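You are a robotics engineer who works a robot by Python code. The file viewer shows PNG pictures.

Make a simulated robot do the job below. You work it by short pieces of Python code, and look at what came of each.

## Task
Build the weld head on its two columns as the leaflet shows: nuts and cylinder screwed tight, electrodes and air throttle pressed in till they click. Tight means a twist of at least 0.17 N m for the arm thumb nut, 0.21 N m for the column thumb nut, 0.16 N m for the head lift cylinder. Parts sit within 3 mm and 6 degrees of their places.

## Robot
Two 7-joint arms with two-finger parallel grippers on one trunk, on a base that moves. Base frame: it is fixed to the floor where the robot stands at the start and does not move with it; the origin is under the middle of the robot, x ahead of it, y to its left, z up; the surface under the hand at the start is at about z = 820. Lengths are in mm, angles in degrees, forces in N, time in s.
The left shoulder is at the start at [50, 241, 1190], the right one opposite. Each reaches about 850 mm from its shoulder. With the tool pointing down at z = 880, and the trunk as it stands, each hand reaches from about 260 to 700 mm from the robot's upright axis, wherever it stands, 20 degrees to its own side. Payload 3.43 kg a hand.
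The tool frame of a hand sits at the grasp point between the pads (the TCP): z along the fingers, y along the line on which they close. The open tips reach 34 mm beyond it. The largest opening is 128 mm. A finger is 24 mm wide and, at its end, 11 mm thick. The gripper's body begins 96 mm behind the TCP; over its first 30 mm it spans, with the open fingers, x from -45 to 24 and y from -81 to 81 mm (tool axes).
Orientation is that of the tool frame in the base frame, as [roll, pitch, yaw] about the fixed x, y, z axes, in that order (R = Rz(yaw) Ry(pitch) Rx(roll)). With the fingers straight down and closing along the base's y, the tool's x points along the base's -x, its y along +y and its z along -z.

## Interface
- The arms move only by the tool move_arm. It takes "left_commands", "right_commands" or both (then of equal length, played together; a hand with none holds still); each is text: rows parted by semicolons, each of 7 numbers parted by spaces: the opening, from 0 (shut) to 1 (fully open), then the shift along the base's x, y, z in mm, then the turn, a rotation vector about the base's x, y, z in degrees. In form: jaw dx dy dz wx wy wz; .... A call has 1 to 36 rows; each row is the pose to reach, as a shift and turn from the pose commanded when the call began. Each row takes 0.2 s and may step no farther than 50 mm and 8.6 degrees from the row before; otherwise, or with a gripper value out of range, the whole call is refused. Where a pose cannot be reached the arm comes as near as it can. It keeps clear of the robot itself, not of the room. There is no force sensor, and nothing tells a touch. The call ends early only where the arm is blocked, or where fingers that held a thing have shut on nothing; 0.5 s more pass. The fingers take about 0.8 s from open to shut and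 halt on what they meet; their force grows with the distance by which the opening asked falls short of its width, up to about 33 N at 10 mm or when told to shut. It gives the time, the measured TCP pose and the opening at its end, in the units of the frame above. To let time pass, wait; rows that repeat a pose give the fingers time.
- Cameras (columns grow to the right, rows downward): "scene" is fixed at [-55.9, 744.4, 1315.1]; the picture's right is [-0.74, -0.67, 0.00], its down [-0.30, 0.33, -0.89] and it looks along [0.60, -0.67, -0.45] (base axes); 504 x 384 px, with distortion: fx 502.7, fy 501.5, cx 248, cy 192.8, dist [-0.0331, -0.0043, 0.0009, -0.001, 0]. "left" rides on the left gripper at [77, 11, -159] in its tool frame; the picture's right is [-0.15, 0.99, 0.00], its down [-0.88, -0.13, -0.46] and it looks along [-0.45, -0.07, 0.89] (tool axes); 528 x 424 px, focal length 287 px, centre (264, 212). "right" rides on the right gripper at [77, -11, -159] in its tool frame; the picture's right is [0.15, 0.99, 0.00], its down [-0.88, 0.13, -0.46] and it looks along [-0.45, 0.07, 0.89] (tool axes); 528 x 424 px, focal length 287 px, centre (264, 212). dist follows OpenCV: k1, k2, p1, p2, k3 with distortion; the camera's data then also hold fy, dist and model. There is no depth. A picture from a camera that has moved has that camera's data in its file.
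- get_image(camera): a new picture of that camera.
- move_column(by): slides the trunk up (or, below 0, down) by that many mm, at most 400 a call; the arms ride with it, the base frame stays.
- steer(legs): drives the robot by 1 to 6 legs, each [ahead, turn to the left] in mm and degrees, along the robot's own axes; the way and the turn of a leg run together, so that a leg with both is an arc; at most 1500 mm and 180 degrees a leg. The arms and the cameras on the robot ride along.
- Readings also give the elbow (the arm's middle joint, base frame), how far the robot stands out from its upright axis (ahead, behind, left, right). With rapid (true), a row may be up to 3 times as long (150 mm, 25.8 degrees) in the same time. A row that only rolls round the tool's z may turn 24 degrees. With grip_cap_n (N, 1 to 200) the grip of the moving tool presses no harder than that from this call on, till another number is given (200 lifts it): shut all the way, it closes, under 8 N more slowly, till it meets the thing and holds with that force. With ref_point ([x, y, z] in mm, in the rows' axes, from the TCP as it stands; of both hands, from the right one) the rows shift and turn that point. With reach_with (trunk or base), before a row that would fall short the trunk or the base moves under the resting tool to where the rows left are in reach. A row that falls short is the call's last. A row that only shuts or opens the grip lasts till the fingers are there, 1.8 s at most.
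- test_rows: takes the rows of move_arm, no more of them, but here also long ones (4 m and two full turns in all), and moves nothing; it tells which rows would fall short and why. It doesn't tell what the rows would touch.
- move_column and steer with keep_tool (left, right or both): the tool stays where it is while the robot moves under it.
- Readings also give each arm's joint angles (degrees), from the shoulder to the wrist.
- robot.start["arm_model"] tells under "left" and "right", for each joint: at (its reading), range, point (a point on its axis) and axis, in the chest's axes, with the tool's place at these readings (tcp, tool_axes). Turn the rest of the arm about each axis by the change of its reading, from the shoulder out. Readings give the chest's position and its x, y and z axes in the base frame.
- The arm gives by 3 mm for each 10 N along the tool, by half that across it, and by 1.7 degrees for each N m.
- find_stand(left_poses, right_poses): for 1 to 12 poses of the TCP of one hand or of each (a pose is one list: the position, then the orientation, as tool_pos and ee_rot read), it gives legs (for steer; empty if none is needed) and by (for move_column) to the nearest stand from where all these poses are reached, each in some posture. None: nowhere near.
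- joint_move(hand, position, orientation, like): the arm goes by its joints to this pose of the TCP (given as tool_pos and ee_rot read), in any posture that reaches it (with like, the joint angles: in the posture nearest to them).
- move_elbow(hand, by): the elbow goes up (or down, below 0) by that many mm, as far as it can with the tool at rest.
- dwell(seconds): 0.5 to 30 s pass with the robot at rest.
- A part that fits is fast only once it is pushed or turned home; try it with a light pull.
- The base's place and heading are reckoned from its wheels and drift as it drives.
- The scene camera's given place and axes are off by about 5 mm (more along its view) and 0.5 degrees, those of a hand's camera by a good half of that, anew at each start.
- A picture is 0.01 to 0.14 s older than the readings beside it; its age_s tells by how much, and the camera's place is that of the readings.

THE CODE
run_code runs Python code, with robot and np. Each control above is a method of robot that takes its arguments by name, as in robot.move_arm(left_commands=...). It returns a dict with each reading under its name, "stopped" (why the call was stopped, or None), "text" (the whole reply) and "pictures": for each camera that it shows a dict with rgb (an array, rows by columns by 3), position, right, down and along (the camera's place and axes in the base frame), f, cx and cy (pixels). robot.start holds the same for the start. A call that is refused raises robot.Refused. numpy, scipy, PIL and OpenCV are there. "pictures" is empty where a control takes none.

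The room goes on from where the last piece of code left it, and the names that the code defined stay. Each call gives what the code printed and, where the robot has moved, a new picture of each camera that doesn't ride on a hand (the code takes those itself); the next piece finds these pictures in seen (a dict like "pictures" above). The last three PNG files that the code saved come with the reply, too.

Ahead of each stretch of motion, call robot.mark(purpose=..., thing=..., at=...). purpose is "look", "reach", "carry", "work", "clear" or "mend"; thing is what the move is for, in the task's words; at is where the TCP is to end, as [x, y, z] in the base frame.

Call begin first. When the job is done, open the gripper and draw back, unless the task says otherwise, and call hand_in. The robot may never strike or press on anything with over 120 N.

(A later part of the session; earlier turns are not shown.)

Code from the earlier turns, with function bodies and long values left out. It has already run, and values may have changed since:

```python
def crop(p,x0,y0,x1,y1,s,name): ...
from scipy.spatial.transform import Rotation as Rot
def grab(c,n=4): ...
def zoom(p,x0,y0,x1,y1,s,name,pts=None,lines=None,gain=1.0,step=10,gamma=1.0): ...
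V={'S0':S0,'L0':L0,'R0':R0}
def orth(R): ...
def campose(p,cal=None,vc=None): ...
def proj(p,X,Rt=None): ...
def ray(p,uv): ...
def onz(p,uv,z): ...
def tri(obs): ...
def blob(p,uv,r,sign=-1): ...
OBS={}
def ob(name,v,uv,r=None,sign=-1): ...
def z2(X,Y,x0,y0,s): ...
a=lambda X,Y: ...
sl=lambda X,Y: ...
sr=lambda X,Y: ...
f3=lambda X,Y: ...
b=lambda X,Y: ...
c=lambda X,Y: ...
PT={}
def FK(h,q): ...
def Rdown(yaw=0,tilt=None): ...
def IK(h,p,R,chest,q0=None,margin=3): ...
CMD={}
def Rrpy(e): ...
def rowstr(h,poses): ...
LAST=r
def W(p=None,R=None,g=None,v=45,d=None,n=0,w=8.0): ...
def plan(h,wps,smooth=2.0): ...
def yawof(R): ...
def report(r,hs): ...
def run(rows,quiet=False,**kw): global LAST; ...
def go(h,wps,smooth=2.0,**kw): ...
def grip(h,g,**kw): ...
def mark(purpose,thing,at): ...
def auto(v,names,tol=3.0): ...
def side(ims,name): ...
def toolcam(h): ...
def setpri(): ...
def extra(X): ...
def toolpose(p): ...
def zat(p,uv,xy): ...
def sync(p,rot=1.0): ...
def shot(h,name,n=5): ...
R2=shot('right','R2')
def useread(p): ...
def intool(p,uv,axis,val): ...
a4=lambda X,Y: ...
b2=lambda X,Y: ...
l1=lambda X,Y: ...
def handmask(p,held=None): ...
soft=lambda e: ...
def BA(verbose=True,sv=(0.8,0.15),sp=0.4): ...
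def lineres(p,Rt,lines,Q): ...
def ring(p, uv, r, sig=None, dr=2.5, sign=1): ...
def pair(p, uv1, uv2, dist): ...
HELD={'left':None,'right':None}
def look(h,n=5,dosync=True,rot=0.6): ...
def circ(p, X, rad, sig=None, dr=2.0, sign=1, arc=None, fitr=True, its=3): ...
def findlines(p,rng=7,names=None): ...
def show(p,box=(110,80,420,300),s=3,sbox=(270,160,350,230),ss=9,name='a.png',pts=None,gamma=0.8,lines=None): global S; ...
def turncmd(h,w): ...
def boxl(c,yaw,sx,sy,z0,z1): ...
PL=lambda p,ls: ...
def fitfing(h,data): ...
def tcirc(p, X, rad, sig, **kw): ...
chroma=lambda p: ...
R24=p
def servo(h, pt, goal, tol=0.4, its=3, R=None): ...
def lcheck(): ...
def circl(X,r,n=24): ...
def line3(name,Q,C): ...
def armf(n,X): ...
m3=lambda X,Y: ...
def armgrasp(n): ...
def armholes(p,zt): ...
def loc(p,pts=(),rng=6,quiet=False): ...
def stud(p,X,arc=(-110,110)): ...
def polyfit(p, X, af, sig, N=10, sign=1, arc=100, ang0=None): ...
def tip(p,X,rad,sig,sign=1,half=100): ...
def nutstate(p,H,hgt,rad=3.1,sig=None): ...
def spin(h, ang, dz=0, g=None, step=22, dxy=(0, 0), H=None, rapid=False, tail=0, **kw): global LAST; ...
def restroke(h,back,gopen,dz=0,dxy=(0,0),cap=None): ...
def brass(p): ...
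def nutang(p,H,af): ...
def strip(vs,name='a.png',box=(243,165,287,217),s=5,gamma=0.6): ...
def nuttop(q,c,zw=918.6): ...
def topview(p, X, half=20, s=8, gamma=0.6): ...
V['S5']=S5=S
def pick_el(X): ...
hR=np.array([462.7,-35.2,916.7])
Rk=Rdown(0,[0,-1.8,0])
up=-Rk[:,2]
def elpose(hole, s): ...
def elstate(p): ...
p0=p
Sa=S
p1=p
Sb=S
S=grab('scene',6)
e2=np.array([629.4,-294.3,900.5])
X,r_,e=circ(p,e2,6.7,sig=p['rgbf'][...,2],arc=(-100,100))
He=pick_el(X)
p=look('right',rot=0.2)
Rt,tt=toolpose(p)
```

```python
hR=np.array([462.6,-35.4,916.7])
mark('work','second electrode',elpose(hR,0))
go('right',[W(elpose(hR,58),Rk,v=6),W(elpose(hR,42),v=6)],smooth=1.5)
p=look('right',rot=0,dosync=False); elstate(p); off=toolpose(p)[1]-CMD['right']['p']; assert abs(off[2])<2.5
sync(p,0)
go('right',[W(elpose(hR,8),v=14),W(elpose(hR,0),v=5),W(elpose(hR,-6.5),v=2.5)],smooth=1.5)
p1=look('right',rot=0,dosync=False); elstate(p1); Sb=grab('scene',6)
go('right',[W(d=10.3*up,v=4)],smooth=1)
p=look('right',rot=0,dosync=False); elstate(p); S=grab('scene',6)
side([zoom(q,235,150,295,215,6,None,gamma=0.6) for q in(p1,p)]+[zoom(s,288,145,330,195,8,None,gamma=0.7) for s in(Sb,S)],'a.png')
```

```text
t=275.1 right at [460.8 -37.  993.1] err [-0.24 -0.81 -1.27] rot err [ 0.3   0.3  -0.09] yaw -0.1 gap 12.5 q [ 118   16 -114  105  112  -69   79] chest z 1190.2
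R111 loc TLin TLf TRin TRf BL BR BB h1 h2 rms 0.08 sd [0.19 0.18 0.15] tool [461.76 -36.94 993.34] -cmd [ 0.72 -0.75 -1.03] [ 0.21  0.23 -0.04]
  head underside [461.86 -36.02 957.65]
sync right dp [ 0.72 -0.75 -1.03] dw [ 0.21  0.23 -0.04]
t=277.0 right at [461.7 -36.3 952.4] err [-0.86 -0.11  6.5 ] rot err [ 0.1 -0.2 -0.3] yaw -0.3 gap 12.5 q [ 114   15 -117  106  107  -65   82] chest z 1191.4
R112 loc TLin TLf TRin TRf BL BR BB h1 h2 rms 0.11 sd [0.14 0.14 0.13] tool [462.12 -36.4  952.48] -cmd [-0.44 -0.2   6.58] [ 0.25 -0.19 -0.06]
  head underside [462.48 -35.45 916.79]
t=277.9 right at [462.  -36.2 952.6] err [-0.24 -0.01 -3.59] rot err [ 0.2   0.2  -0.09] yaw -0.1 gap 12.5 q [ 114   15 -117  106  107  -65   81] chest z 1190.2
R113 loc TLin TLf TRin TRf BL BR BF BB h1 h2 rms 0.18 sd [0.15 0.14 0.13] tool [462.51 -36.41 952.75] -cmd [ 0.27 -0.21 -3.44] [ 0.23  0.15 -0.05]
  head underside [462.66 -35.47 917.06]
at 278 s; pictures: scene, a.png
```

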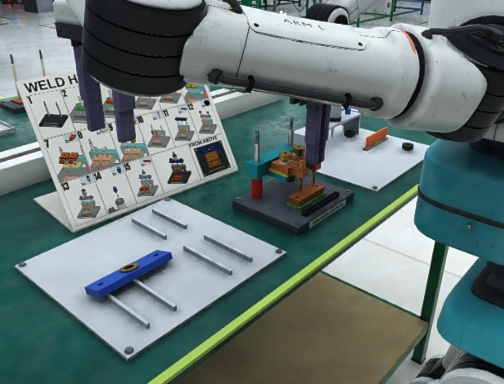

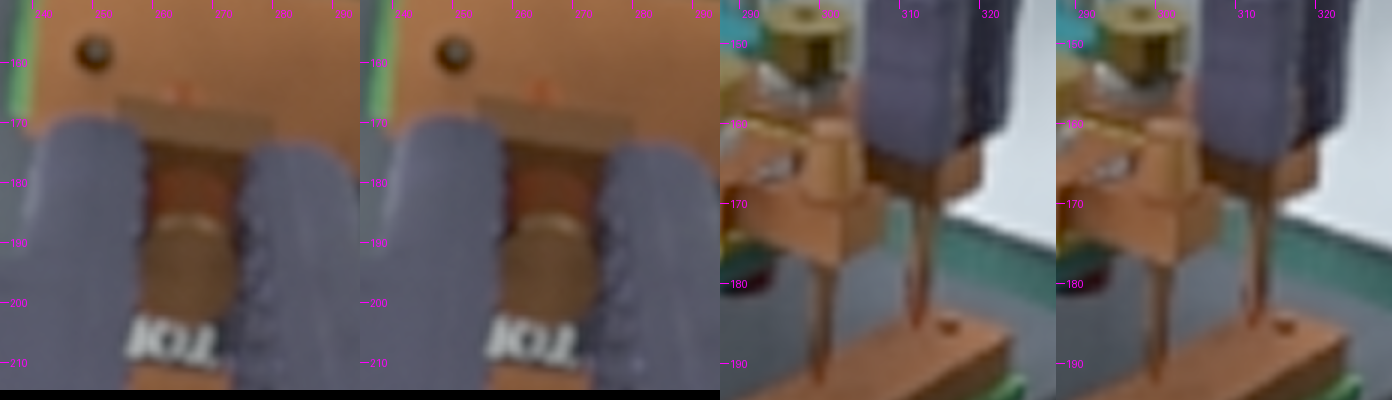

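```python
Bc={}
for n,o in {'fL':{'L2':f3(987,690),'L16':f3(217,298),'S0':sl(436,503)},'bL':{'L2':f3(986,767),'L16':f3(368,249),'S0':sl(375,487)},'fR':{'L2':f3(552,738),'L16':f3(466,725),'S0':sl(802,310)},'bR':{'L2':f3(587,806),'S0':sl(735,300)},'fL0':{'L2':f3(982,667),'S0':sl(447,541)},'fR0':{'L2':f3(559,712),'S0':sl(813,342)},'boss':{'L2':f3(775,759),'L16':f3(419,515),'S0':sl(596,384)}}.items():
    X=tri(o); Bc[n]=X; print(n,X,[round(float(np.linalg.norm(proj(V[v],X)-uv)),1) for v,uv in o.items()])
print(PT['b1'],PT['b2'])
ey=(PT['b2']-PT['b1'])+(Bc['fL']-Bc['fR']); ey/=np.linalg.norm(ey); ex=Bc['bL']-Bc['fL']+Bc['bR']-Bc['fR']; print('width',np.linalg.norm(ex)/2); ex-=ey*(ex@ey); ex/=np.linalg.norm(ex)
Rb=np.array([ex,ey,np.cross(ex,ey)]).T; cb=(PT['b1']+PT['b2'])/2; print(Rot.from_matrix(Rb).as_euler('xyz',degrees=True),cb,{n:(Rb.T@(X-cb)).round(1).tolist() for n,X in Bc.items()})
mark('clear','second electrode',[460,-36,990])
go('right',[W(d=-3.2*up,n=1)],smooth=1,quiet=True)
grip('right',26,quiet=True); HELD['right']=None
k1=PT['k1']; print(k1)
mark('reach','column thumb nut',[k1[0],k1[1],863])
go('right',[W(d=34*up,v=25),W([452,-140,985],Rdown(15),g=36),W([k1[0],k1[1]+15,930],80,g=44),W([k1[0],k1[1],890],84.1,v=20)])
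p=look('right',rot=0.3); print(polyfit(p,k1,28,p['rgbf'][...,2]))
S=grab('scene',6)
side([zoom(p,0,0,528,300,2,None,step=20),zoom(S,240,105,380,215,5,None,gamma=0.8)],'a.png')
```

```text
fL [509.95 447.16 851.07] [0.8, 0.5, 0.6]
bL [548.32 447.9  838.41] [1.1, 0.7, 0.7]
fR [512.95 303.76 847.58] [0.4, 0.1, 0.2]
bR [549.79 304.52 836.33] [0.3, 0.2]
fL0 [507.13 447.88 839.46] [0.0, 0.0]
fR0 [509.01 304.06 836.86] [0.3, 0.2]
boss [531.03 375.82 846.45] [0.4, 0.7, 0.5]
[531.22 320.75 842.03] [528.98 430.81 844.62]
width 39.46908159904022
[ 1.44 17.63  1.62] [530.1  375.78 843.32] {'fL': [-19.6, 71.9, 0.1], 'bL': [20.8, 71.6, -0.4], 'fR': [-19.6, -71.5, 0.1], 'bR': [19.0, -71.8, 0.5], 'fL0': [-18.8, 72.4, -11.8], 'fR0': [-20.1, -71.4, -11.4], 'boss': [-0.1, 0.1, 3.3]}
[ 447.54 -444.06  840.51]
t=283.0 right at [ 449.5 -443.   887.3] err [ 1.96  1.06 -2.7 ] rot err [-0.08  0.21 -0.1 ] yaw 84.0 gap 42.7 q [ 111   80 -126  106   89  -75  -60] chest z 1190.0
R114 loc TRout TRf rms 0.05 sd [0.27 0.13 0.77] tool [ 450.18 -442.84  887.44] -cmd [ 2.63  1.22 -2.56] [0.01 0.27 0.01]
(array([ 447.67, -443.82]), np.float64(27.78), np.float64(29.8), np.float64(0.081), 90)
at 283 s; pictures: scene, a.png
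```

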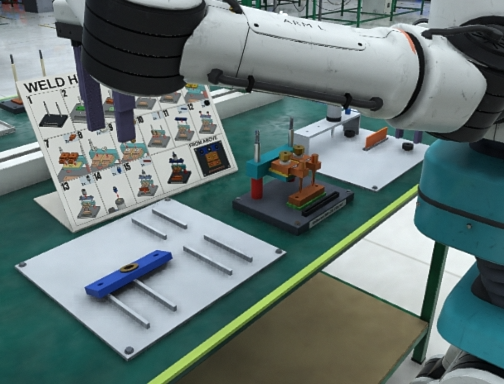

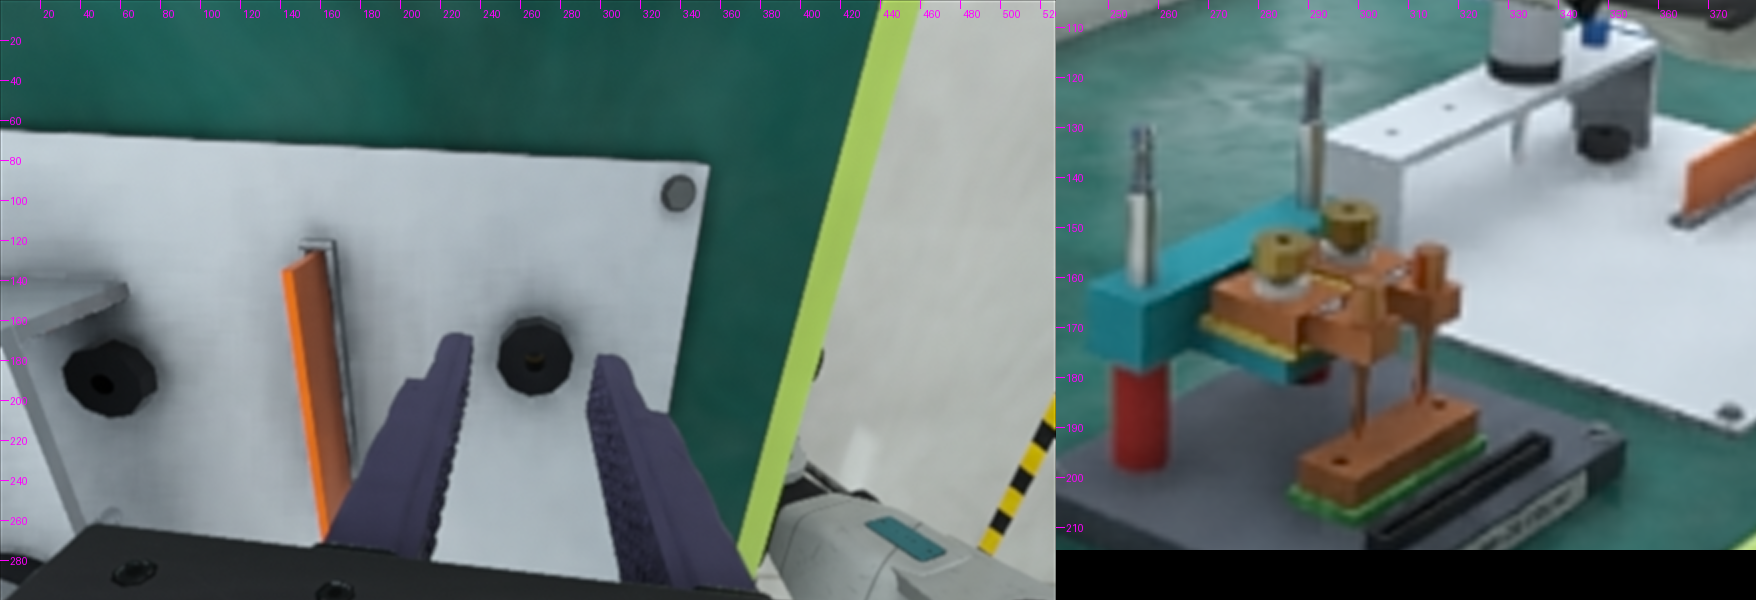

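```python
R114=p; ob('k2','R114',z2(102,384,0,0,2),6)
Rg=Rb@Rdown(-90); nb=Rb[:,2]; g=cb+nb*(35-7.5)
mark('reach','blue bridge',g)
go('left',[W(g+nb*60,Rg,g=54),W(g+nb*22,v=18)])
p=look('left',rot=0.3)
bl=lambda p:p['rgbf'][...,2]-p['rgbf'][...,0]
Rt,tt=toolpose(p)
print([proj(p,circ(p,PT[n],4.4,sig=bl(p))[0])-proj(p,PT[n]) for n in('b1','b2')])
show(p,box=(160,50,380,290),s=3,sbox=(60,210,200,320),ss=5,pts=[PT['b1'],PT['b2']]+list(Bc.values()))
```

```text
t=285.2 left at [544.  374.  889.5] err [-1.11 -0.96 -0.99] rot err [ 0.03 -0.13 -0.09] yaw -88.5 gap 53.5 q [  88   48 -101   69   98  -95  -68] chest z 1189.7
L115 loc TLout TLf rms 0.03 sd [0.59 0.2  0.6 ] tool [544.52 375.13 890.49] -cmd [-0.59  0.17  0.  ] [ 0.01 -0.22 -0.25]
[array([ 0.17, -0.15]), array([0.4 , 0.05])]
at 285 s; pictures: scene, a.png
```

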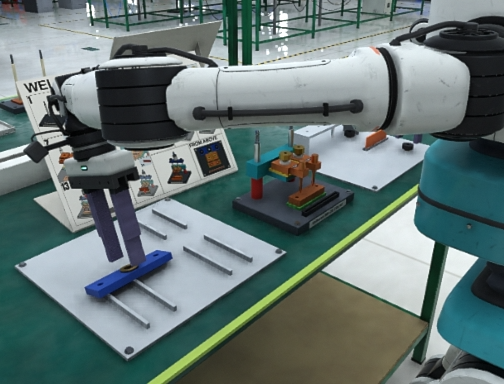

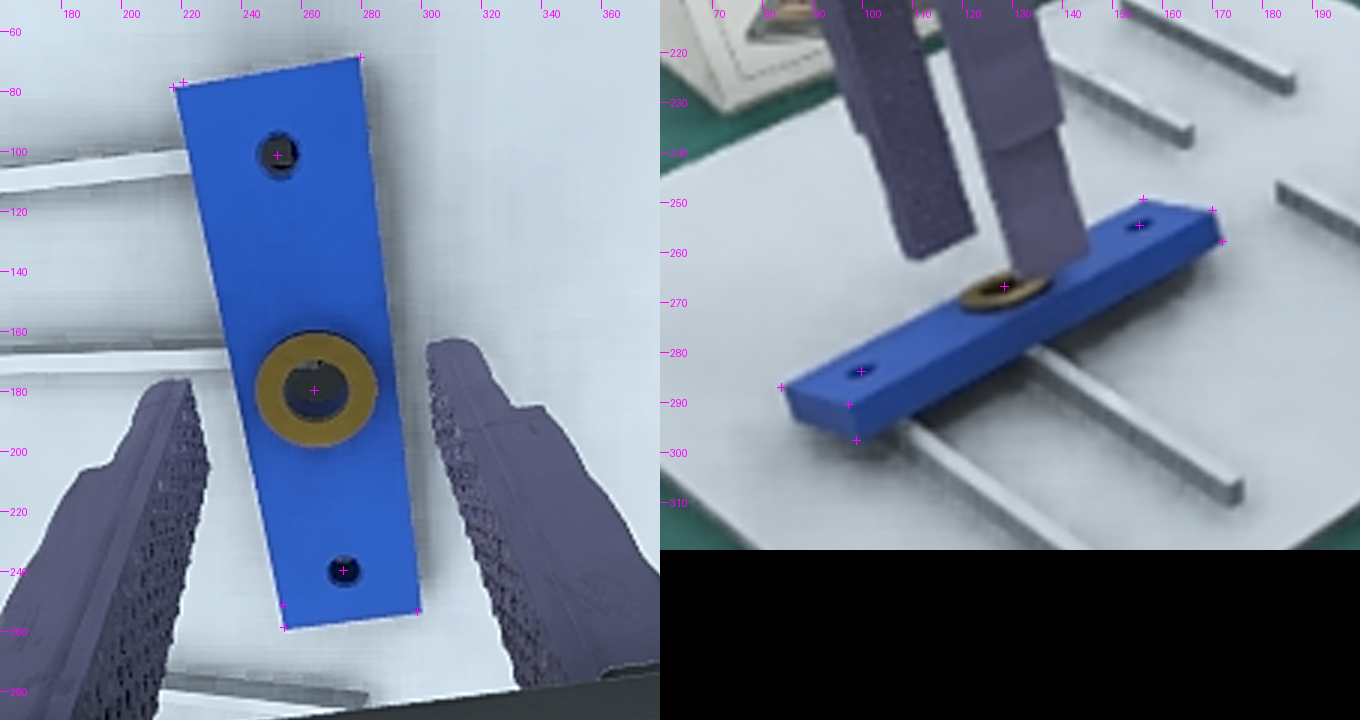

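```python
go('left',[W(g,Rg,g=49,v=10)],quiet=True)
grip('left',20)
assert 36<LAST['left_finger_gap']<43
p=look('left',rot=0.1); Rt,tt=toolpose(p); Bn,Bf=Rt.T@(PT['b2']-tt),Rt.T@(PT['b1']-tt); print(Bn,Bf)
zt=(Bn[2]+Bf[2])/2; HELD['left']=[((-74,74),(-21,21),(zt-3,zt+13))]
cm=(PT['cL']+PT['cR'])/2; tgt=cm-Rdown(-90)@((Bn+Bf)/2*[1,0,1]+[0,0,12])+[0,0,7]
mark('carry','blue bridge',[tgt[0],tgt[1],998])
go('left',[W(d=nb*35,v=22),W([545,220,1030],Rdown(-90,[0,4,0])),W(tgt+[0,25,22],-90),W(tgt,v=14)])
p=look('left',rot=0.3); Rt,tt=toolpose(p); Rc=toolcam('left')
c_=[tcirc(p,X*[1,0,1],5.2,bl(p),dr=2.5) for X in(Bn,Bf)]; print(c_, tcirc(p,(Bn+Bf)/2*[1,0,1]-[0,0,3],15,bl(p),arc=(-70,70),dr=3))
print(pair(p,proj(p,c_[0][0],Rc),proj(p,c_[1][0],Rc),110))
ims=[zoom(p,160,50,380,290,2,None,step=20)]
for X,n in zip(c_,('cL','cR')):
    u,v=proj(p,X[0],Rc); ims.append(zoom(p,u-13,v-14,u+13,v+14,14,None,pts=[(u,v)],lines=[proj(p,circl(PT[n],3.05))],step=5,gamma=0.6))
S=grab('scene',4); side(ims+[zoom(S,235,95,315,165,6,None)],'a.png')
```

```text
t=287.2 left at [539.3 373.5 870.1] err [ 0.86 -1.83  0.58] rot err [ 0.03 -0.13  0.41] yaw -88.0 gap 39.7 q [  86   48 -103   69   99  -92  -68] chest z 1189.9
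L116 loc TLout TLf rms 0.04 sd [0.6  0.18 0.57] tool [539.19 375.62 869.49] -cmd [ 0.75  0.29 -0.03] [-0.02 -0.19  0.31]
[54.84 -0.51 27.59] [-55.27  -1.12  27.79]
t=290.7 left at [ 547.9  -17.5 1030.5] err [-0.65 -3.46  0.03] rot err [0.1 0.3 0.1] yaw -89.9 gap 39.8 q [102   6 -93  73 102 -92 -22] chest z 1190.3
L117 loc TRin BL BF BB h2 rms 0.06 sd [0.31 0.3  0.33] tool [ 548.03  -16.01 1030.71] -cmd [-0.52 -1.96  0.24] [0.04 0.23 0.09]
[(array([55.07,  0.34, 27.59]), np.float64(4.348487381520487), np.float64(0.1399272318918947)), (array([-54.36,   0.05,  27.79]), np.float64(4.256547139920411), np.float64(0.09276711147794754))] (array([ 0.24, -0.17, 24.69]), np.float64(15.30301154271875), np.float64(0.0570202239775087))
(array([54.94,  0.28, 28.77]), array([-55.06,   0.  ,  28.77]))
at 291 s; pictures: scene, a.png
```

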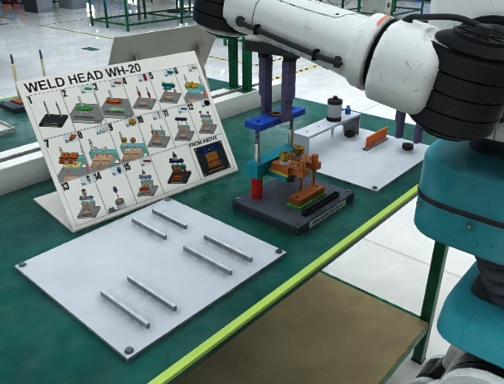

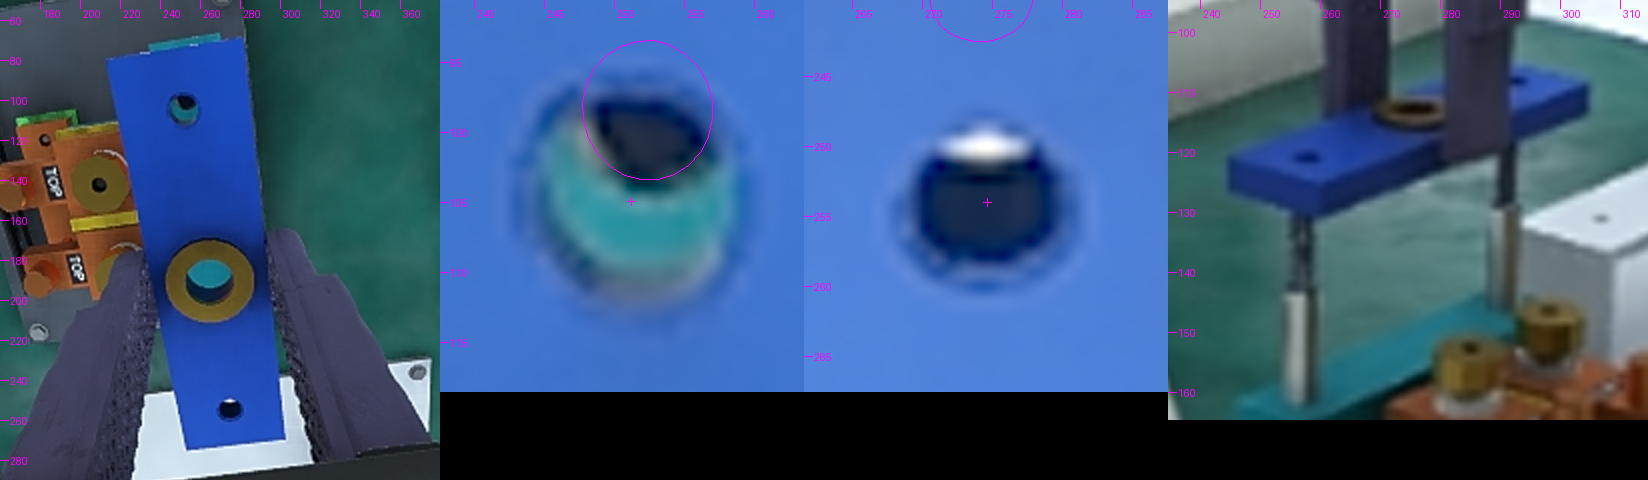

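```python
go('left',[W(d=[0.55,1.45,-4],n=1.5),W(d=[0,0,-8.5],v=3.5)],smooth=1.5)
p=look('left',rot=0,dosync=False); Rt,tt=toolpose(p); print(tcirc(p,[0.2,-0.1,24.7],15.2,bl(p),arc=(-70,70)))
assert tt[2]-CMD['left']['p'][2]<2
go('left',[W([CMD['left']['p'][0],CMD['left']['p'][1],997.3],v=7)],smooth=1.5)
p=look('left',rot=0,dosync=False)
show(p,box=(160,50,380,290),s=2,sbox=(235,95,315,175),ss=6,pts=[PT['cL'],PT['cR']])
```

```text
t=292.2 left at [ 549.7  -14.1 1018.4] err [1.12 0.46 0.19] rot err [-0.11  0.33  0.17] yaw -89.8 gap 39.8 q [101   6 -94  74 102 -90 -23] chest z 1190.2
L118 loc TRin BL BF BB h2 rms 0.08 sd [0.29 0.28 0.31] tool [ 549.35  -13.66 1017.66] -cmd [ 0.77  0.9  -0.55] [-0.02  0.26  0.12]
(array([ 0.24, -0.15, 24.7 ]), np.float64(15.291070591811236), np.float64(0.055636046106179664))
t=293.5 left at [550.2 -15.6 998.9] err [ 1.62 -1.04  1.6 ] rot err [-0.01  0.33  0.17] yaw -89.8 gap 39.8 q [ 99   6 -95  74 100 -89 -22] chest z 1190.3
L119 loc TRin BL BF BB rms 0.07 sd [0.32 0.27 0.32] tool [549.24 -13.52 998.06] -cmd [0.66 1.04 0.76] [-0.02  0.25  0.07]
at 293 s; pictures: scene, a.png
```

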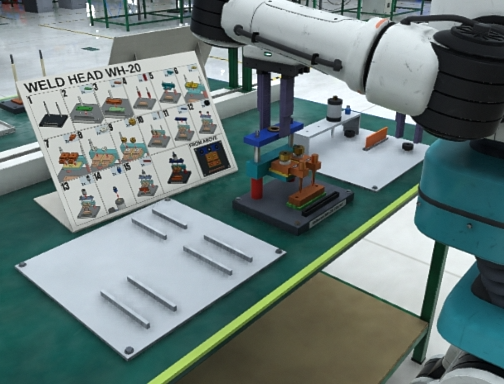

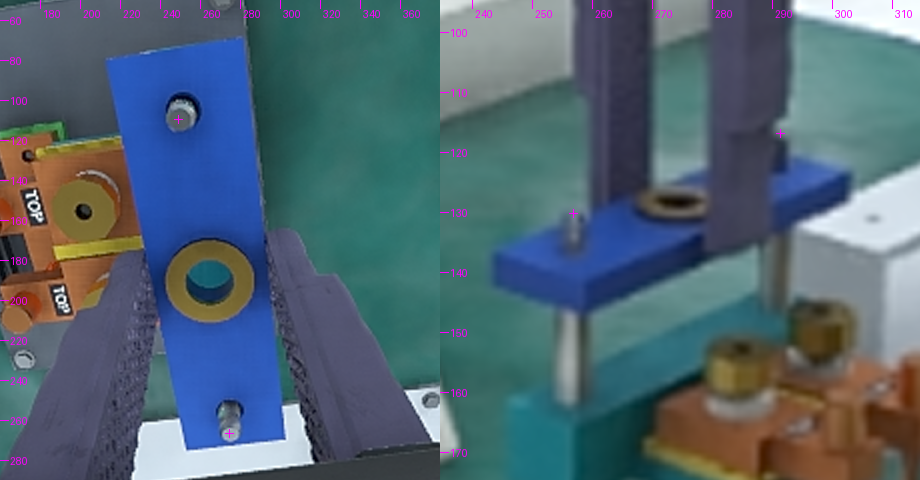

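```python
mark('clear','blue bridge',[420,300,1150])
grip('left',54,quiet=True); HELD['left']=None
g=np.array([447.7,-443.8,863.])-Rdown(84.1)@np.array([0,0.7,0])
mark('reach','column thumb nut',g)
run({'left':plan('left',[W(d=[0,0,40],v=25),W([420,300,1150],-75)]),'right':plan('right',[W(g+[0.5,0.2,0],84,g=40,v=8)])})
p=look('right',rot=0.1); pf=polyfit(p,k1,28,p['rgbf'][...,2],arc=70); print(pf); assert pf[3]<0.2
grip('right',0)
assert 25<LAST['right_finger_gap']<31
p=look('right',rot=0.1); Rt,tt=toolpose(p); zt=tt[2]-k1[2]
pf=polyfit(p,[*pf[0],k1[2]],28,p['rgbf'][...,2],arc=55); print(pf)
Hk=Rt.T@(np.array([*pf[0],k1[2]])-tt); print(Hk,tcirc(p,Hk,4.2,p['rgbf'][...,2]))
pk=p
HELD['right']=[((-15,15),(-14,14),(zt,zt+17))]
tgt=PT['cL']-Rdown(228)@(Hk+[0,0,16])+[0,0,6]
mark('carry','column thumb nut',[548.5,40.8,1012])
go('right',[W(d=[0,0,50],R=88,v=28),W([490,-190,1045],160),W(tgt+[-6,-12,35],222),W(tgt+[0,0,14],228,v=20),W(tgt,v=10)])
p=look('right',rot=0.3); nutstate(p,Hk,16,4.2,p['rgbf'][...,2])
S=grab('scene',4); Rc=toolcam('right')
side([zoom(q,230,155,300,225,6,None,gamma=0.55,pts=[proj(q,Hk,Rc)],lines=[proj(q,circl(Hk,14.2),Rc)]) for q in(pk,p)]+[zoom(S,230,95,310,165,6,None,gamma=0.7)],'a.png')
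```

```text
t=297.0 left at [ 420.   300.7 1150.4] err [0.  0.7 0.4] rot err [-0.04 -0.22  0.2 ] yaw -74.8 gap 53.7 q [ 120   64  -87  113  115 -112  -21] chest z 1190.1
t=297.0 right at [ 448.6 -445.4  865.1] err [-0.3  -1.73  2.1 ] rot err [0.02 0.2  0.  ] yaw 84.0 gap 39.5 q [ 105   80 -123  105   88  -72  -60] chest z 1190.1
R120 loc TRout TRf rms 0.04 sd [0.27 0.1  0.76] tool [ 448.74 -443.66  864.16] -cmd [-0.16  0.01  1.16] [0.1  0.16 0.02]
(array([ 447.52, -443.95]), np.float64(27.98), np.float64(30.4), np.float64(0.077), 90)
t=297.7 right at [ 448.6 -445.4  865.1] err [-0.14 -1.74  0.94] rot err [ 0.01  0.18 -0.  ] yaw 84.0 gap 27.1 q [ 105   80 -123  105   88  -72  -60] chest z 1190.1
R121 loc TRout TRf rms 0.02 sd [0.27 0.1  0.76] tool [ 448.76 -443.68  864.16] -cmd [ 0.02 -0.02 -0.  ] [0.09 0.14 0.05]
(array([ 447.88, -443.87]), np.float64(27.73), np.float64(31.3), np.float64(0.078), 73)
[ 0.32  0.79 23.66] (array([ 0.43,  0.69, 23.66]), np.float64(4.06575341965748), np.float64(0.23207770603131203))
t=303.0 right at [ 545.8   40.2 1031.7] err [-1.93 -0.91  2.26] rot err [ 0.06  0.22 -0.3 ] yaw -132.3 gap 27.1 q [ 105    1  -97   69  107  -89 -161] chest z 1189.7
R122 loc TLin TLf TRin BL BR BF BB rms 0.26 sd [0.33 0.31 0.22] tool [ 546.11   40.97 1032.01] -cmd [-1.62 -0.15  2.57] [ 0.03  0.43 -0.23]
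  nut bottom [546.61  40.69 992.35] hole in tool [-0.67  0.79 23.66] 3.28 0.36
at 303 s; pictures: scene, a.png
```

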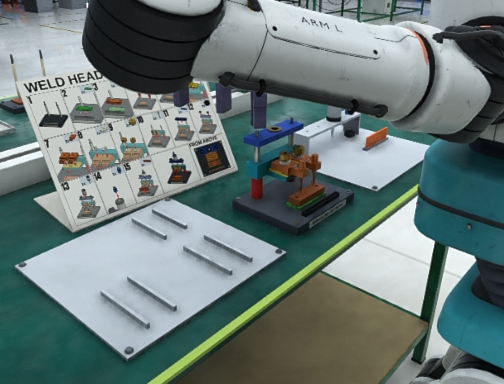

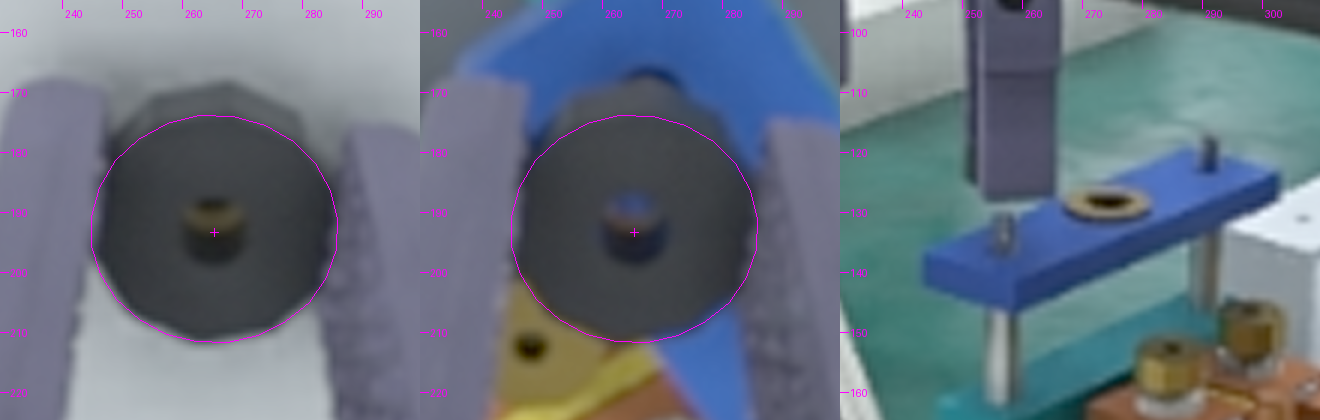

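```python
print(tip(p,PT['cR'],3.9,p['rgbf'][...,2]-p['rgbf'][...,0]))
go('right',[W(d=[1.6,0.1,-6],n=1.5),W(d=[0,0,-11.5],v=4)],smooth=1.5)
p=look('right',rot=0,dosync=False); nutstate(p,Hk,16,4.2,p['rgbf'][...,2])
S=grab('scene',4)
side([zoom(q,230,155,300,225,5,None,gamma=0.55,pts=[proj(q,Hk,Rc)],lines=[proj(q,circl(Hk,14.2),Rc)]) for q in(p,)]+[zoom(S,235,110,285,160,7,None,gamma=0.7)],'a.png')
```

```text
(array([548.58, -69.34, 983.78]), np.float64(0.0))
t=304.6 right at [ 548.8   40.6 1015.6] err [ 1.09 -0.47  1.09] rot err [-0.   -0.27  0.17] yaw -131.9 gap 27.0 q [ 103    1  -98   70  105  -88 -161] chest z 1190.3
R123 loc TLin TLf TRin BL BR BF BB rms 0.26 sd [0.31 0.29 0.21] tool [ 549.05   40.86 1016.  ] -cmd [ 1.34 -0.21  1.49] [ 0.07 -0.07  0.1 ]
  nut bottom [549.81  40.62 976.35] hole in tool [ 0.38  0.74 23.66] 4.06 0.21
at 305 s; pictures: scene, a.png
```

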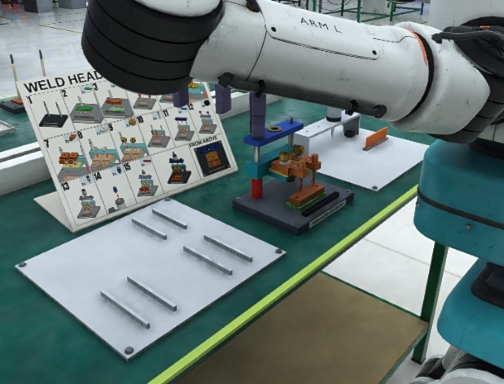

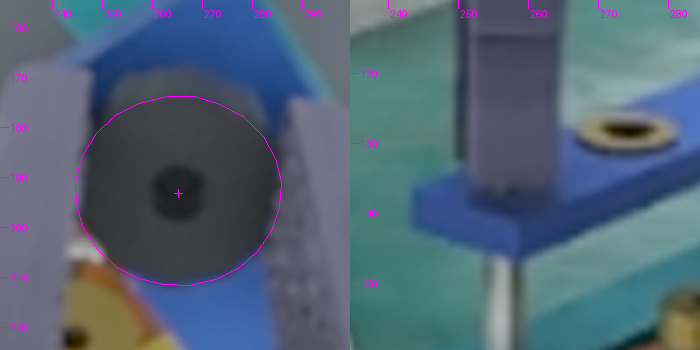

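```python
mark('work','column thumb nut',[548.5,40.8,1010])
spin('right',-324,dz=-2.0,dxy=(-0.2,0))
p=look('right',rot=0,dosync=False); nutstate(p,Hk,16,4.2,p['rgbf'][...,2])
def ktop(p,col,zg):
    X,r_,e=circ(p,[col[0],col[1],zg],4.1,sig=p['rgbf'][...,2],dr=2.5); Y=zat(p,proj(p,X),col); Rt,tt=toolpose(p); print('  nut top',Y,'r %.1f e %.2f'%(r_,e),'in tool',Rt.T@(Y-tt)); return Y
X=ktop(p,PT['cL'],991); S=grab('scene',4)
side([topview(p,X,24,7,0.5),zoom(S,235,110,285,160,7,None,gamma=0.7)],'a.png')
```

```text
t=308.2 right at [ 548.3   41.1 1015.1] err [0.79 0.03 2.59] rot err [-0.03 -0.1  -0.03] yaw -96.1 gap 26.9 q [ 120   -6 -125   70  134  -71  154] chest z 1189.1
R124 loc TLin TLf TLb BL BR BF BB h2 rms 0.17 sd [0.27 0.26 0.21] tool [ 548.22   40.88 1014.44] -cmd [ 0.71 -0.19  1.93] [-0.25 -0.12  0.23]
  nut bottom [549.05  40.89 974.78] hole in tool [ 0.6   0.8  23.66] 4.24 0.13
  nut top [549.11  40.86 989.85] r 4.2 e 0.13 in tool [ 0.21  0.86 24.59]
at 308 s; pictures: scene, a.png
```

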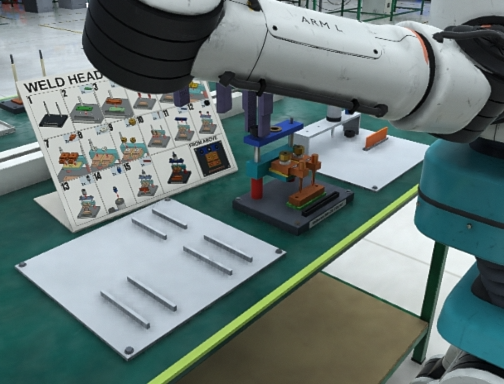

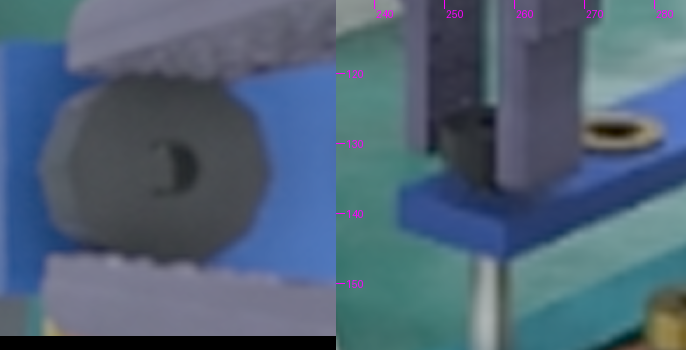

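```python
def lagof(p): return np.degrees(Rot.from_matrix(toolpose(p)[0]@CMD[p['cam']]['R'].T).as_rotvec())[2]
ims=[]
for i in range(3):
    restroke('right',324,37,dz=0.3)
    assert 26<LAST['right_finger_gap']<30
    spin('right',-324,dz=-1.12)
    p=look('right',rot=0,dosync=False); X=ktop(p,PT['cL'],X[2]-1.1); ims.append(topview(p,X,24,6,0.5))
    tt=toolpose(p)[1]
    if lagof(p)>0.5 or np.linalg.norm(tt[:2]-X[:2])>2.8 or tt[2]<1008: break
S=grab('scene',4); side(ims+[zoom(S,235,110,285,158,6,None,gamma=0.7)],'a.png')
```

```text
t=312.4 right at [ 547.8   40.  1010.9] err [ 0.29 -1.07 -1.91] rot err [ 0.07 -0.2  -0.03] yaw -132.1 gap 37.0 q [ 100    2  -94   71  100  -90 -160] chest z 1190.6
t=316.8 right at [ 549.7   38.  1009.9] err [ 2.19 -3.07 -1.79] rot err [-0.33 -0.07 -0.33] yaw -96.4 gap 28.2 q [ 120   -6 -125   70  133  -71  154] chest z 1190.2
R125 loc TLin TLf TLb BR BF BB h2 rms 0.13 sd [0.26 0.26 0.2 ] tool [ 547.86   38.33 1009.83] -cmd [ 0.35 -2.74 -1.86] [-0.44 -0.1  -0.18]
  nut top [548.99  40.85 989.3 ] r 4.2 e 0.15 in tool [ 2.81  0.83 20.51]
t=321.0 right at [ 546.2   39.3 1010.3] err [-1.31 -1.77 -1.69] rot err [-0.37 -0.08 -0.03] yaw -132.1 gap 36.9 q [ 100    2  -94   70  100  -91 -160] chest z 1190.1
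t=325.3 right at [ 549.4   40.5 1009.4] err [ 1.89 -0.57 -1.47] rot err [-0.03 -0.1  -0.13] yaw -96.2 gap 29.0 q [ 119   -5 -123   70  131  -72  155] chest z 1189.5
R126 loc TLin TLf TLb BR BF BB h2 rms 0.10 sd [0.26 0.25 0.2 ] tool [ 547.84   39.87 1009.65] -cmd [ 0.33 -1.2  -1.22] [-0.16 -0.13  0.05]
  nut top [548.74  40.84 987.89] r 4.3 e 0.11 in tool [ 1.14  0.78 21.75]
t=329.4 right at [ 547.5   38.7 1009.3] err [-0.01 -2.37 -1.87] rot err [-0.22 -0.07  0.27] yaw -131.8 gap 36.8 q [ 100    2  -93   70  100  -91 -160] chest z 1190.1
t=333.5 right at [ 548.5   37.8 1008.2] err [ 0.99 -3.27 -1.85] rot err [-0.03 -0.1  -0.13] yaw -96.2 gap 28.9 q [ 118   -4 -122   70  130  -72  156] chest z 1190.1
R127 loc TLin TLf TLb BL BR BF BB h2 rms 0.21 sd [0.26 0.25 0.2 ] tool [ 547.98   39.31 1008.48] -cmd [ 0.47 -1.76 -1.57] [-0.29 -0.08 -0.09]
  nut top [548.95  40.85 986.  ] r 4.4 e 0.10 in tool [ 1.78  0.8  22.47]
at 334 s; pictures: scene, a.png
```

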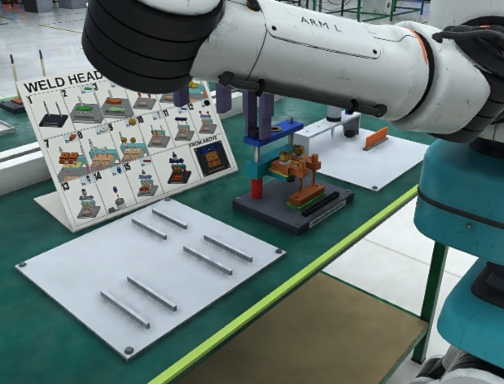

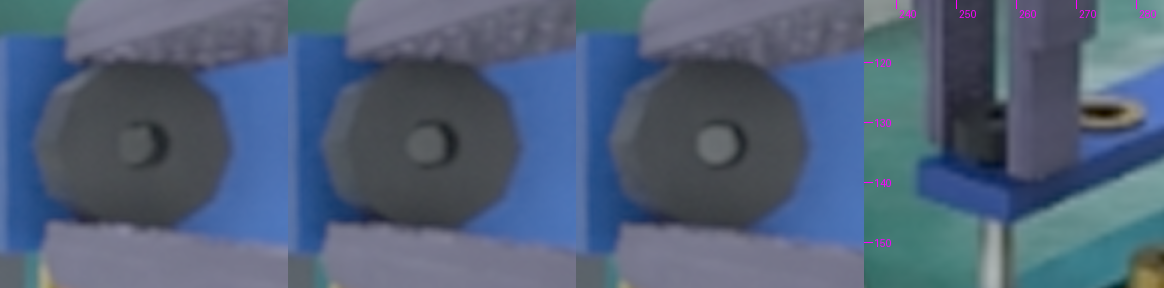

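```python
ims=[]
restroke('right',288,37,dz=1.0,dxy=(0.3,1.0))
spin('right',-234,dz=-0.7)
p=look('right',rot=0,dosync=False); X=ktop(p,PT['cL'],986); ims.append(topview(p,X,24,6,0.5))
spin('right',-54,step=11)
p=look('right',rot=0,dosync=False); X=ktop(p,PT['cL'],986); ims.append(topview(p,X,24,6,0.5))
S=grab('scene',4); side(ims+[zoom(S,235,110,285,158,6,None,gamma=0.7)],'a.png')
```

```text
t=337.7 right at [ 548.    41.4 1009.9] err [ 0.19 -0.67 -1.15] rot err [-0.08 -0.1   0.27] yaw -167.8 gap 36.7 q [ 101    2  -95   70  102  -89 -124] chest z 1190.2
t=341.0 right at [ 548.6   41.1 1008.7] err [ 0.79 -0.97 -1.65] rot err [0.2  0.07 0.27] yaw -41.8 gap 27.2 q [ 114   -2 -115   70  122  -76  104] chest z 1190.3
R128 loc TLin TLb TRin TRf BL BR BF BB h2 rms 0.13 sd [0.23 0.17 0.13] tool [ 547.7    40.77 1009.18] -cmd [-0.12 -1.29 -1.17] [0.24 0.08 0.51]
  nut top [548.56  40.87 986.82] r 4.7 e 0.10 in tool [-0.63  0.64 22.36]
t=342.8 right at [ 548.3   41.9 1008.9] err [ 0.49 -0.17 -1.45] rot err [ 0.15 -0.32  0.57] yaw -95.5 gap 27.5 q [ 118   -4 -122   70  130  -72  155] chest z 1190.2
R129 loc TLin TLf TLb BR BF BB h2 rms 0.12 sd [0.26 0.25 0.2 ] tool [ 548.14   41.39 1009.18] -cmd [ 0.33 -0.68 -1.17] [-0.17 -0.27  0.82]
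  nut top [548.96  40.86 985.69] r 4.7 e 0.09 in tool [-0.36  0.78 23.49]
at 343 s; pictures: scene, a.png
```

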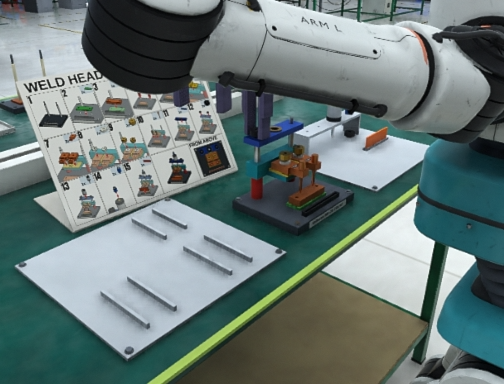

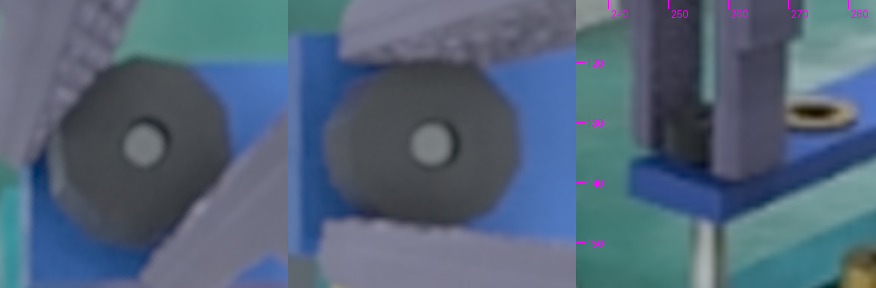

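```python
r2=lambda X,Y:z2(X,Y,0,0,2)
OBS['k2']['S0']=np.array(sr(840,327)); PT.pop('k2')
PT['k2']=tri({v:uv for v,uv in OBS['k2'].items() if v!='S0'}); print(PT['k2'],[(v,np.round(proj(V[v],PT['k2'])-uv,1)) for v,uv in OBS['k2'].items()])
for q in(R114,R2): print(polyfit(q,[*PT['k2'][:2],840.3],28,q['rgbf'][...,2],arc=70))
for n,o in {'leg foot inner':{'R24':f3(349,510),'R114':r2(127,294),'R2':b2(290,460)},'top front -y':{'R24':f3(213,583),'R2':b2(181,539),'S0':sr(916,197)},'top front +y':{'R24':f3(1190,711),'R2':b2(902,619),'R101':z2(830,151,100,110,4)},
   'shield -y':{'R24':f3(163,233),'R2':b2(141,295),'R114':r2(287,269),'S0':sr(1100,292)},'shield +y':{'R24':f3(640,309),'R2':b2(486,341),'S0':sr(956,371)}}.items():
    X=tri(o); PT[n]=X; print(n,X,[round(float(np.linalg.norm(proj(V[v],X)-uv)),1) for v,uv in o.items()])
print('throttle',tri({'R24':f3(299,737),'S0':sr(828,146)}))
side([zoom(R24,60,155,175,260,6,None,gamma=0.8),zoom(R114,0,125,95,230,6,None,gamma=0.8)],'a.png')
```

```text
[ 613.67 -427.9   840.74] [('R2', array([-0.1,  0. ])), ('R24', array([ 0.2, -0.2])), ('R114', array([-0.3, -0. ])), ('S0', array([-0.3, -0.5]))]
(array([ 613.56, -427.8 ]), np.float64(27.94), np.float64(29.8), np.float64(0.07), 90)
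(array([ 613.32, -427.98]), np.float64(27.62), np.float64(30.8), np.float64(0.127), 90)
leg foot inner [ 605.33 -458.78  824.1 ] [0.3, 0.5, 0.1]
top front -y [ 603.22 -462.84  886.83] [0.3, 0.2, 0.1]
top front +y [ 604.37 -214.64  884.79] [0.3, 0.8, 0.9]
shield -y [ 528.55 -478.87  860.  ] [0.6, 0.3, 0.5, 0.1]
shield +y [ 529.2  -369.34  858.19] [0.2, 0.3, 0.1]
throttle [ 628.65 -434.36  909.23]
at 343 s; pictures: a.png
```

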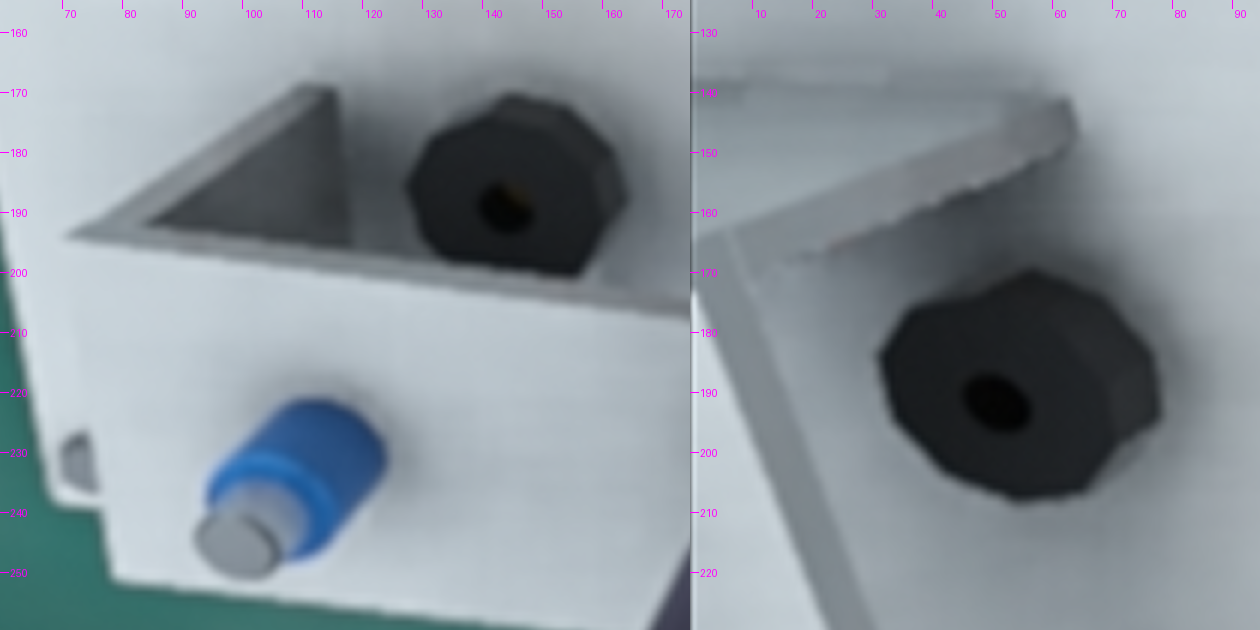

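```python
mark('clear','column thumb nut',[546,41,1050])
grip('right',37,quiet=True); HELD['right']=None; CMD['right']['p']+=[0.2,-0.8,-1.3]
Rs=Rdown(0,[0,-35,0]); ax=Rs[:,2]; gk=np.array([614.8,-427.1,832.9])-35*ax
print(robot.test_rows(right_commands=rowstr('right',[(np.array([520,-200,1045.]),Rdown(-50,[0,-10,0]),37),(gk-80*ax,Rs,37),(gk,Rs,37)]))['text'])
mark('reach','second column thumb nut',gk)
go('right',[W(d=[-3,0,38],v=25),W([520,-200,1045],Rdown(-50,[0,-12,0])),W(gk-85*ax+[0,8,0],Rs),W(gk-36*ax,v=18)])
p=look('right',rot=0.3); k2=np.array([613.6,-427.9,840.5]); print(polyfit(p,k2,28,p['rgbf'][...,2],arc=70))
show(p,box=(170,90,360,280),s=4,sbox=(320,85,400,160),ss=8,pts=[k2,PT['leg foot inner']])
```

```text
every row is in reach
t=347.9 right at [ 574.7 -427.8  892.5] err [ 0.62 -0.7   1.44] rot err [ 0.   0.1 -0.3] yaw -0.3 gap 36.6 q [ 104   80 -124  108   61  -40   44] chest z 1187.7
R130 loc TRout rms 0.01 sd [0.8  0.38 0.73] tool [ 575.4  -427.62  893.83] -cmd [ 1.32 -0.52  2.77] [ 0.12  0.02 -0.22]
(array([ 616.1 , -427.07]), np.float64(28.56), np.float64(31.6), np.float64(0.191), 90)
at 348 s; pictures: scene, a.png
```

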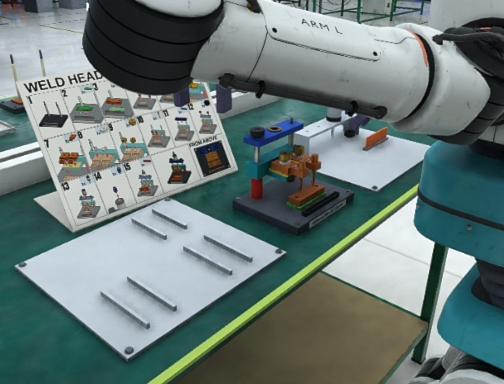

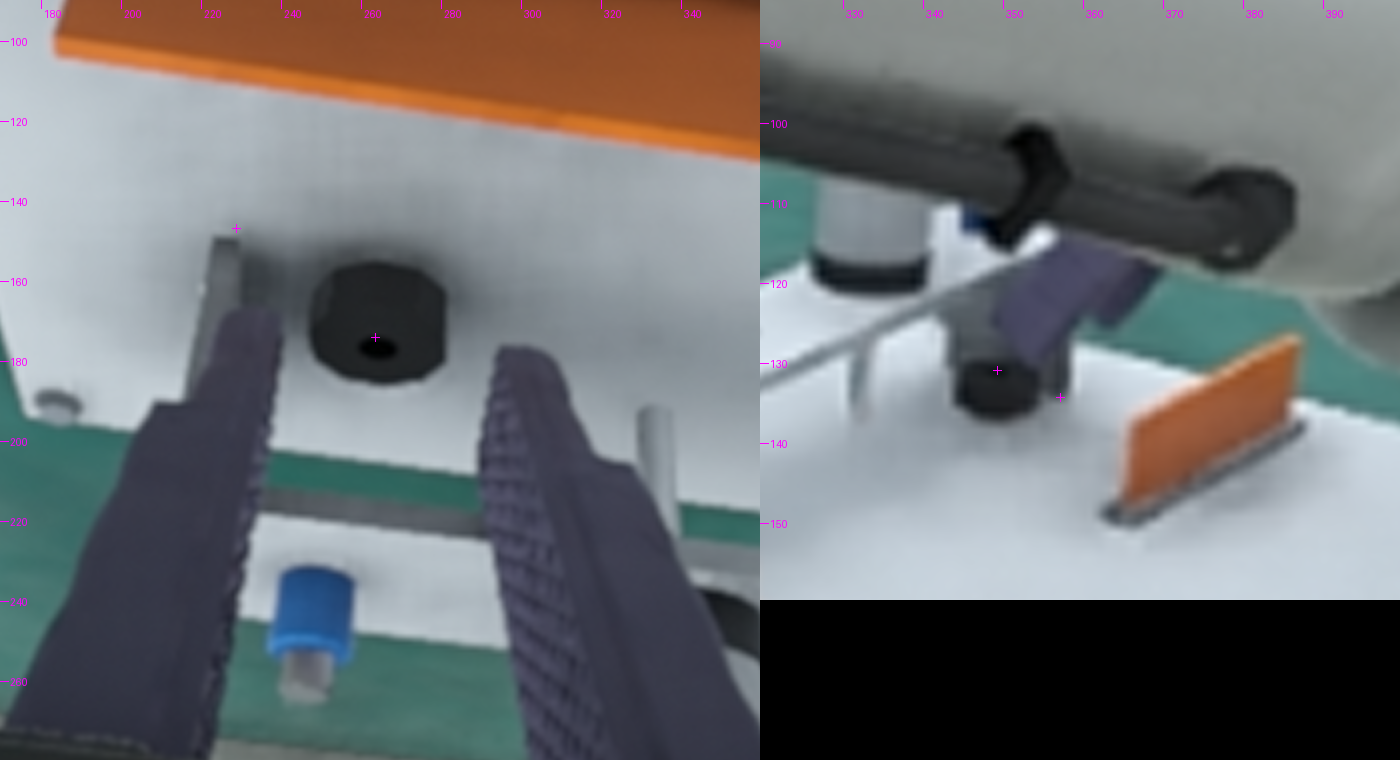

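```python
R130=p; c4=lambda X,Y:z2(X,Y,170,90,4)
pts=[(k2,blob(p,c4(377,347),6)),(PT['leg foot inner'],c4(238,238)),(PT['shield -y']-[0,0,0.7],c4(54,46)),(np.array([628.65,-434.36,909.2]),c4(305,692))]
loc(p,pts); print([np.round(proj(p,X)-uv,1) for X,uv in pts]); sync(p,0)
go('right',[W(gk-10*ax,Rs,v=12),W(gk+[0,0,0.3],v=5)])
p=look('right',rot=0,dosync=False); uv=blob(p,proj(p,k2),8); loc(p,[(k2,uv)])
show(p,box=(190,120,340,240),s=5,sbox=(320,85,400,160),ss=8,pts=[k2,PT['leg foot inner']],gamma=0.6)
```

```text
loc TRout rms 0.18 sd [0.18 0.07 0.18] tool [ 573.77 -428.36  891.9 ] -cmd [-0.3  -1.26  0.84] [ 0.09 -0.2  -0.21]
[array([-0. ,  0.3]), array([0.2, 0.5]), array([ 0.1, -0.3]), array([ 0. , -0.6])]
sync right dp [-1.62 -0.74 -1.93] dw [ 0.05 -0.2  -0.14]
t=349.5 right at [ 594.4 -426.4  861.1] err [-0.32  0.7  -0.77] rot err [ 0.   0.1 -0.3] yaw -0.3 gap 36.6 q [  98   74 -125  102   58  -35   48] chest z 1187.7
R131 loc TRout rms 0.03 sd [0.8  0.44 0.69] tool [ 594.64 -427.01  860.79] -cmd [-0.08  0.09 -1.08] [ 0.13  0.14 -0.33]
 loc TRout rms 0.03 sd [0.36 0.09 0.21] tool [ 594.06 -426.95  860.81] -cmd [-0.67  0.15 -1.06] [ 0.1   0.15 -0.33]
at 349 s; pictures: scene, a.png
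```

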